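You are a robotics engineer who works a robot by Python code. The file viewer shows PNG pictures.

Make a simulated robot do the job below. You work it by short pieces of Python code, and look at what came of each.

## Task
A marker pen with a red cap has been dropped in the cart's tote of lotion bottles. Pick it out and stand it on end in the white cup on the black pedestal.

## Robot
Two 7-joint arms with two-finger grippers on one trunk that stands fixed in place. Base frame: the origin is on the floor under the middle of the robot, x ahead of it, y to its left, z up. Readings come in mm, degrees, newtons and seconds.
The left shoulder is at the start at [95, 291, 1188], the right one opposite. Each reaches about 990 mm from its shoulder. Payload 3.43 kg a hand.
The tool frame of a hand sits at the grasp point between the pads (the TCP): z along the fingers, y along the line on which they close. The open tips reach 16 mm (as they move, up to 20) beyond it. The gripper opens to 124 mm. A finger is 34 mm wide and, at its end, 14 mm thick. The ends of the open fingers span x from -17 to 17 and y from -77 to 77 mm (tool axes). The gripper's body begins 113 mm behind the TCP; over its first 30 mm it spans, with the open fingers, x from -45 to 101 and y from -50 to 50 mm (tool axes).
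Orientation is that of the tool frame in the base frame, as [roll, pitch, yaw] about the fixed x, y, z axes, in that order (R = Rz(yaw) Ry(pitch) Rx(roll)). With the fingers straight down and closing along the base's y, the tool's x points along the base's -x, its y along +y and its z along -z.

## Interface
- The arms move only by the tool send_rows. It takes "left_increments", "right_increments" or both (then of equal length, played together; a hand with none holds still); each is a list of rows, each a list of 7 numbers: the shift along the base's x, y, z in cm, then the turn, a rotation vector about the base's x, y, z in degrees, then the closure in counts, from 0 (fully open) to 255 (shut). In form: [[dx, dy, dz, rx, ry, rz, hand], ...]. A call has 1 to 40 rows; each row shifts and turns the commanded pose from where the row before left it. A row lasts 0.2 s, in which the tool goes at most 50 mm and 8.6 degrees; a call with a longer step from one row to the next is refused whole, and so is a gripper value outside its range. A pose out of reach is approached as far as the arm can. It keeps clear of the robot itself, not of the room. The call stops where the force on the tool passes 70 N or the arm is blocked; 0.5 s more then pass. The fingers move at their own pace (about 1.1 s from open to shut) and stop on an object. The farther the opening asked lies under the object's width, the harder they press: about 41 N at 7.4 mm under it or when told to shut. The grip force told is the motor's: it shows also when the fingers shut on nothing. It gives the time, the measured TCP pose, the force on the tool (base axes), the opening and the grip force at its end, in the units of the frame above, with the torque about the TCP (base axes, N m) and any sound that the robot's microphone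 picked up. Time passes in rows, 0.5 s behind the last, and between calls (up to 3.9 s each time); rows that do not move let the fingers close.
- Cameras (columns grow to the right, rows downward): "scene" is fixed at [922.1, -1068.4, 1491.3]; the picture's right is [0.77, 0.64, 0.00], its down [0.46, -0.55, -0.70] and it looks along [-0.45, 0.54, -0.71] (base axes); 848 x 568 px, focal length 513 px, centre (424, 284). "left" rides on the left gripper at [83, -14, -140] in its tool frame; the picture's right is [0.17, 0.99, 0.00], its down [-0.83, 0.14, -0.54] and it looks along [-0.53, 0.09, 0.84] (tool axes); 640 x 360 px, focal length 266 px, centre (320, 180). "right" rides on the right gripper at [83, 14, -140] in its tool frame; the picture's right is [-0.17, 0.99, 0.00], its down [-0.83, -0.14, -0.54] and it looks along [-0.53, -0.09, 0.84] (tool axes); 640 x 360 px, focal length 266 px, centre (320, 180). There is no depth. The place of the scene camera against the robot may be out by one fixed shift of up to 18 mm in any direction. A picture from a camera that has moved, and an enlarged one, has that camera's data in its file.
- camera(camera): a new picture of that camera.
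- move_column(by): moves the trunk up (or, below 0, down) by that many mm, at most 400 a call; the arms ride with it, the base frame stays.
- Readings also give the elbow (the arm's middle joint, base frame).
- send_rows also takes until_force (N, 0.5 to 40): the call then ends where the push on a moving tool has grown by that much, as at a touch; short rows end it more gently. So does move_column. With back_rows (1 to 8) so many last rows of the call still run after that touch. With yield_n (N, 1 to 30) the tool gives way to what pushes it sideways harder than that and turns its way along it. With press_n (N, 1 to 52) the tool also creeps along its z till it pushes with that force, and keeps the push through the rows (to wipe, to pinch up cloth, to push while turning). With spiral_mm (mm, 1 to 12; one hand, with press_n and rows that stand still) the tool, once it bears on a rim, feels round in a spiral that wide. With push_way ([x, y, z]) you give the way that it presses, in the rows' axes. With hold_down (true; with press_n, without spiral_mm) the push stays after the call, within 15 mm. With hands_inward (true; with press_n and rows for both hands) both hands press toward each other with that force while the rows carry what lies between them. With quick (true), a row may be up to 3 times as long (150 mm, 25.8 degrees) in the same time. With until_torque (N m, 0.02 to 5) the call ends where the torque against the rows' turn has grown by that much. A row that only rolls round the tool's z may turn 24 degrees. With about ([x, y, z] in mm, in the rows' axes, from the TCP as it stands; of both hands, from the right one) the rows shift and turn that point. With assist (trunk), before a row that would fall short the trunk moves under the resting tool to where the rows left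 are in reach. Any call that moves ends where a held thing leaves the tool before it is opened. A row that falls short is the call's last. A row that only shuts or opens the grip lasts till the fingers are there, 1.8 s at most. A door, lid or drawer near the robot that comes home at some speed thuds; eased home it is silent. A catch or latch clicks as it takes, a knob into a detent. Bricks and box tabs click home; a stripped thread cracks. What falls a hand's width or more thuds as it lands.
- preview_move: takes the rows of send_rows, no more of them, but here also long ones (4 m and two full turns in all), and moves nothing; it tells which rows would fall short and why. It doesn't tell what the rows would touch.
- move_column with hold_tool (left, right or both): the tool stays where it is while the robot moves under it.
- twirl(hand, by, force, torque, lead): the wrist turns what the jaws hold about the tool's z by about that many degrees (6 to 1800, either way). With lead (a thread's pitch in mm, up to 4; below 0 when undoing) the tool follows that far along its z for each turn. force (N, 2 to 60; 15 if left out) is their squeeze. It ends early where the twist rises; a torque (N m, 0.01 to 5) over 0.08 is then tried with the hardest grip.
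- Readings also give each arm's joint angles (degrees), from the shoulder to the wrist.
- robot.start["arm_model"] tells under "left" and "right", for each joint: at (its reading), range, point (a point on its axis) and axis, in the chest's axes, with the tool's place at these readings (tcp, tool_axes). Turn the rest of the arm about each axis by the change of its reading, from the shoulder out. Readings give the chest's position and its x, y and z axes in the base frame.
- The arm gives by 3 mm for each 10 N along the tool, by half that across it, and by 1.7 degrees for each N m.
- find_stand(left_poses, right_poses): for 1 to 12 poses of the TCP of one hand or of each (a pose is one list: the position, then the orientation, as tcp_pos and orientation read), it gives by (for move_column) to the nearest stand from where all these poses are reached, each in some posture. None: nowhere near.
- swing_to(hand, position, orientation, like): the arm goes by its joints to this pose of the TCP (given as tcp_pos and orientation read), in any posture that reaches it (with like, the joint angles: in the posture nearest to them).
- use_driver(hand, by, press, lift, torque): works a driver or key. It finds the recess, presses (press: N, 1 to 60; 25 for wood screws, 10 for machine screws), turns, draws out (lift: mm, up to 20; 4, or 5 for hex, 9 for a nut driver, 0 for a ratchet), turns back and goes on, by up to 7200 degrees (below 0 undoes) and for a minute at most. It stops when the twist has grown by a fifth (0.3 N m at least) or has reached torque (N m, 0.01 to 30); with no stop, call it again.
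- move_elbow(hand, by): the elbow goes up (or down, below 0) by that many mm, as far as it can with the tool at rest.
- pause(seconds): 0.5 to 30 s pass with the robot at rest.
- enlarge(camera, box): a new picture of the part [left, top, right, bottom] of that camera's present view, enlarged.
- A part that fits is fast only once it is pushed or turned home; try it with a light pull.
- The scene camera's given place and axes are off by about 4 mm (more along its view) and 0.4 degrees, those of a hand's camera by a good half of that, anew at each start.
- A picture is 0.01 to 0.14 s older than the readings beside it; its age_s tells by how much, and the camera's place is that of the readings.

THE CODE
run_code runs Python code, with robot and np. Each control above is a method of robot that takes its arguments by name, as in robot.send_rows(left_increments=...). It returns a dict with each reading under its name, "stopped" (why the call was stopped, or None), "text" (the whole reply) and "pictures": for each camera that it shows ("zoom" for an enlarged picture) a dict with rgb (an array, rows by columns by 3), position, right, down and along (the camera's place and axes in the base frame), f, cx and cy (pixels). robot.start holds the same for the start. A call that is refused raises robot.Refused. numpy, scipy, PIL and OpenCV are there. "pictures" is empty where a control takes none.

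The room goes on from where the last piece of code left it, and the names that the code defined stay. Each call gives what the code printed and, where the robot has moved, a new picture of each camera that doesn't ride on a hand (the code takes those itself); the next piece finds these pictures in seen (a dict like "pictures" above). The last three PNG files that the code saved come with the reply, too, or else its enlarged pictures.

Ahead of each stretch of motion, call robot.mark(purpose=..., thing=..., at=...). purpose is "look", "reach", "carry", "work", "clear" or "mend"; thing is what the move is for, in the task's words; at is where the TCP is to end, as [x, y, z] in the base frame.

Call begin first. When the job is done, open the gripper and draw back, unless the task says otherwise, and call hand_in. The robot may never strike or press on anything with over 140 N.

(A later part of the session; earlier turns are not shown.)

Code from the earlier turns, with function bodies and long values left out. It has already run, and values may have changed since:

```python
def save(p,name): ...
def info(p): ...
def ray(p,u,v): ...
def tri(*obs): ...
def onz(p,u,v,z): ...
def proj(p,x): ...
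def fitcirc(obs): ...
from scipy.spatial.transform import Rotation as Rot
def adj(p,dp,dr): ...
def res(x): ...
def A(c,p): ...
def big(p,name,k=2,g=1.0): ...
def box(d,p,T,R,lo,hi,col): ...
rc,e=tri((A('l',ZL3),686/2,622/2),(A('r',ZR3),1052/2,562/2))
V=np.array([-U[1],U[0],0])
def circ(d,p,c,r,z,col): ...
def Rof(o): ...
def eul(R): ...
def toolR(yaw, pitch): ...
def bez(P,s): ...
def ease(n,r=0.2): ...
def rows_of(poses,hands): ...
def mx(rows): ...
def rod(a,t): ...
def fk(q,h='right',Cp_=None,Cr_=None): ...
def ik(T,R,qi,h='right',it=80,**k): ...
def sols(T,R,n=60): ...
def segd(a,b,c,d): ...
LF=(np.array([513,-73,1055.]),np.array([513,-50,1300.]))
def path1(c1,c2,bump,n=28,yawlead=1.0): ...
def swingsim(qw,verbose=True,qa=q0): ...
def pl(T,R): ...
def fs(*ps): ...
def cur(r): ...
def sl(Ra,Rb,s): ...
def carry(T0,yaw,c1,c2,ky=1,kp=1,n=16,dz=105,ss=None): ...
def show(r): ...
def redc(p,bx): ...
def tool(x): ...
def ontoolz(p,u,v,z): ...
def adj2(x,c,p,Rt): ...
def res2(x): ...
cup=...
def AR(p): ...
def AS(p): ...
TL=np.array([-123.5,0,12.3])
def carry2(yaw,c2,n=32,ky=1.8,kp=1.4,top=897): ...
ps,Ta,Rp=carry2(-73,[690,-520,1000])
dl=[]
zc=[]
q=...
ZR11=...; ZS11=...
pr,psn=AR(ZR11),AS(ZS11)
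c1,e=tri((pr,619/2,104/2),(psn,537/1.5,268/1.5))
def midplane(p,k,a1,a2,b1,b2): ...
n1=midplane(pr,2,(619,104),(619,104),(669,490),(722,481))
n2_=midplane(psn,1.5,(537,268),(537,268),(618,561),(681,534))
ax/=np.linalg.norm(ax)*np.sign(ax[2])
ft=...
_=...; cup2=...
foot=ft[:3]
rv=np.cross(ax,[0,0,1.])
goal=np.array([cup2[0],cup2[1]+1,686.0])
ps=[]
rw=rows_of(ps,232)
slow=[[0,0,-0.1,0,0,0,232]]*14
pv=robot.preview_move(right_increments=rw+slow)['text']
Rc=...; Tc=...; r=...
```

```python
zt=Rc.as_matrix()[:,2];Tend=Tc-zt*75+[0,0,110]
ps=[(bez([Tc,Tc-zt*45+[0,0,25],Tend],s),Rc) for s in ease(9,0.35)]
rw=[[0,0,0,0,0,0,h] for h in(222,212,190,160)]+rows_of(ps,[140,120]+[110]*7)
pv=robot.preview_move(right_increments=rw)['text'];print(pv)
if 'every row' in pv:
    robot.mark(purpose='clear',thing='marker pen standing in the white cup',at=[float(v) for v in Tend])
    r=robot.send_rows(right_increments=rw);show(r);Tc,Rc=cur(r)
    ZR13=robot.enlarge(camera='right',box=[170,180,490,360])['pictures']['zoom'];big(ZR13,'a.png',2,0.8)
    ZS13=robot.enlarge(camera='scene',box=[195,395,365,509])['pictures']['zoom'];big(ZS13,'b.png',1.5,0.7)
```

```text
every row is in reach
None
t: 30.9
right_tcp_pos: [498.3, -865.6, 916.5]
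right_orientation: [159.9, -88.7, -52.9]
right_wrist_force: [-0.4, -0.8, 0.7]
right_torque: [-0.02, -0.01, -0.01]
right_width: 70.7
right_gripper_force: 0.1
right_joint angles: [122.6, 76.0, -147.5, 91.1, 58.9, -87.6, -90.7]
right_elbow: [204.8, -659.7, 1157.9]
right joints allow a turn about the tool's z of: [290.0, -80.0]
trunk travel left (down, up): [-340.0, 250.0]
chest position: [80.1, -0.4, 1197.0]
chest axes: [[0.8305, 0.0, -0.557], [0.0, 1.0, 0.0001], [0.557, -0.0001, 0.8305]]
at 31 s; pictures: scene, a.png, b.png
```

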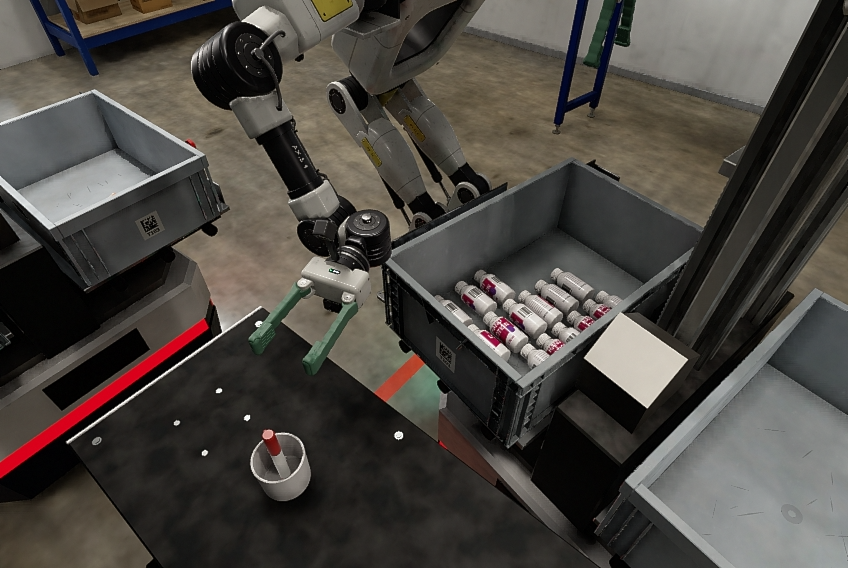

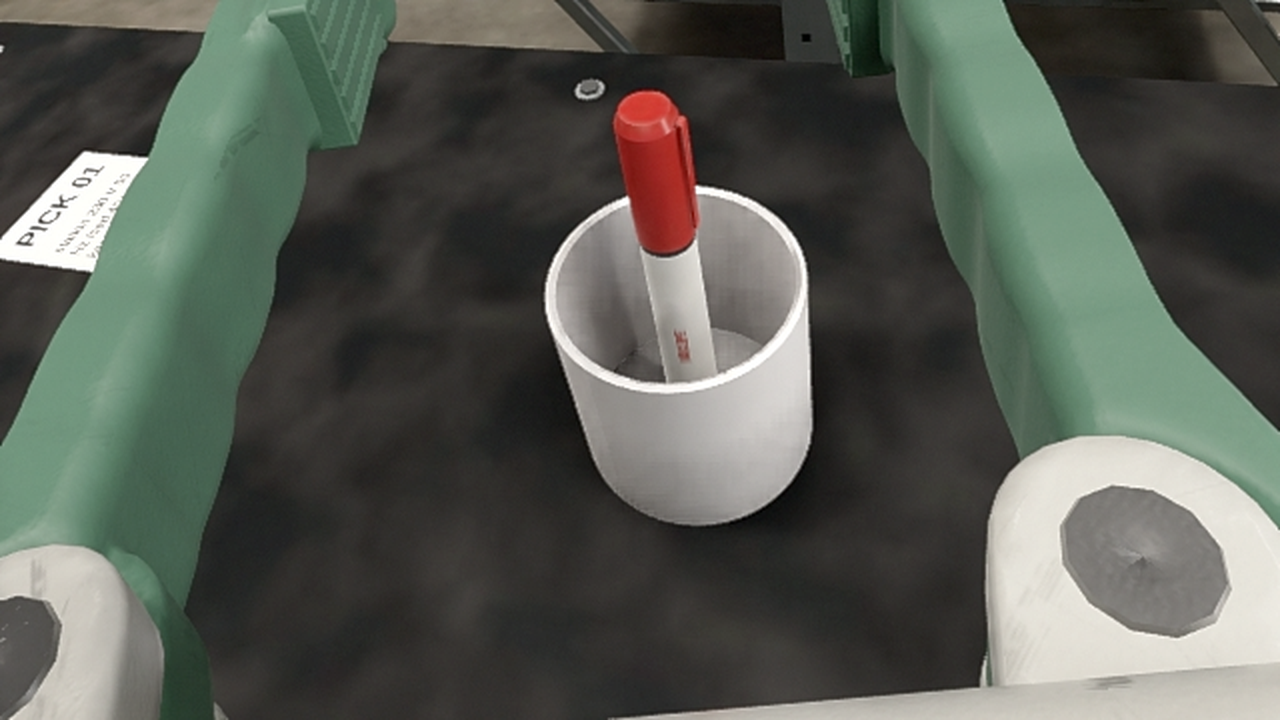

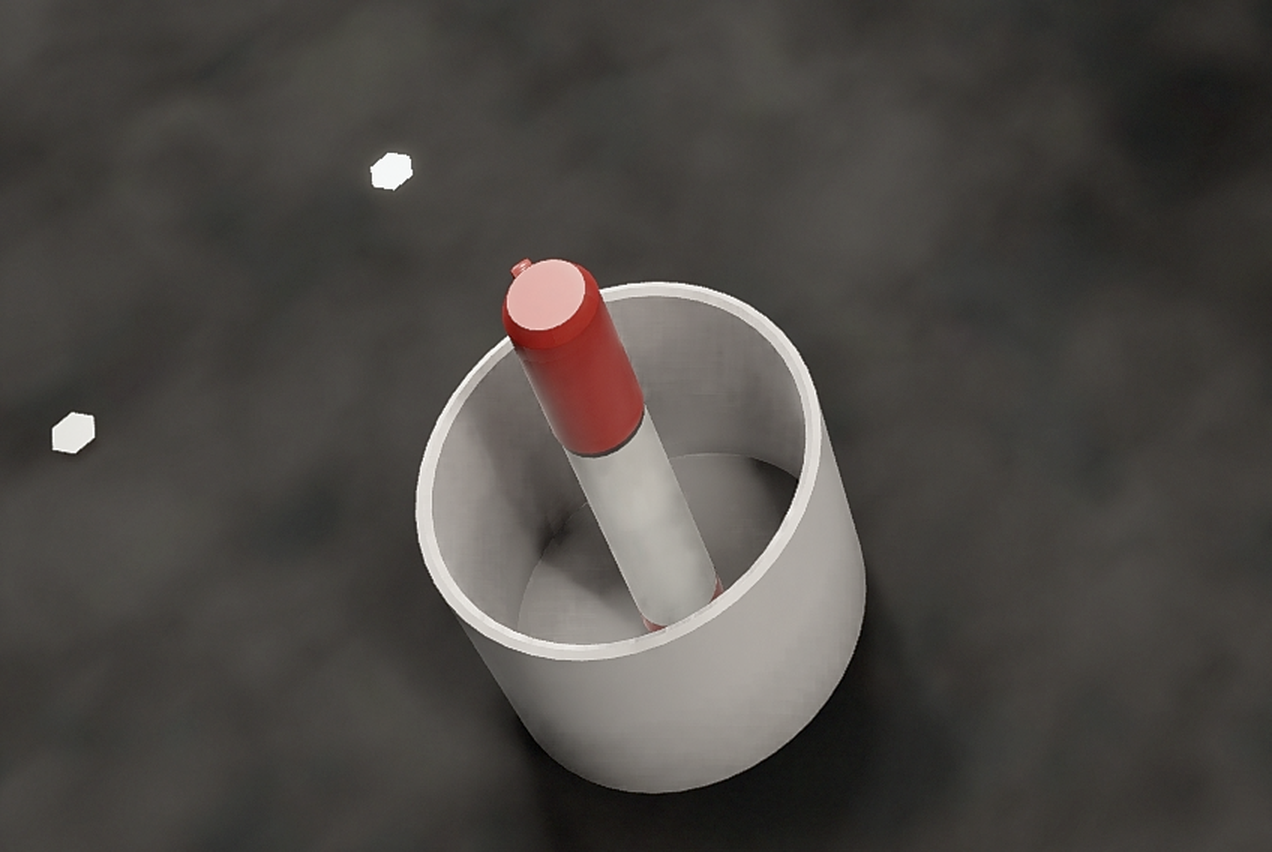

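Request:
hand_in()

```text
Handed in.
```

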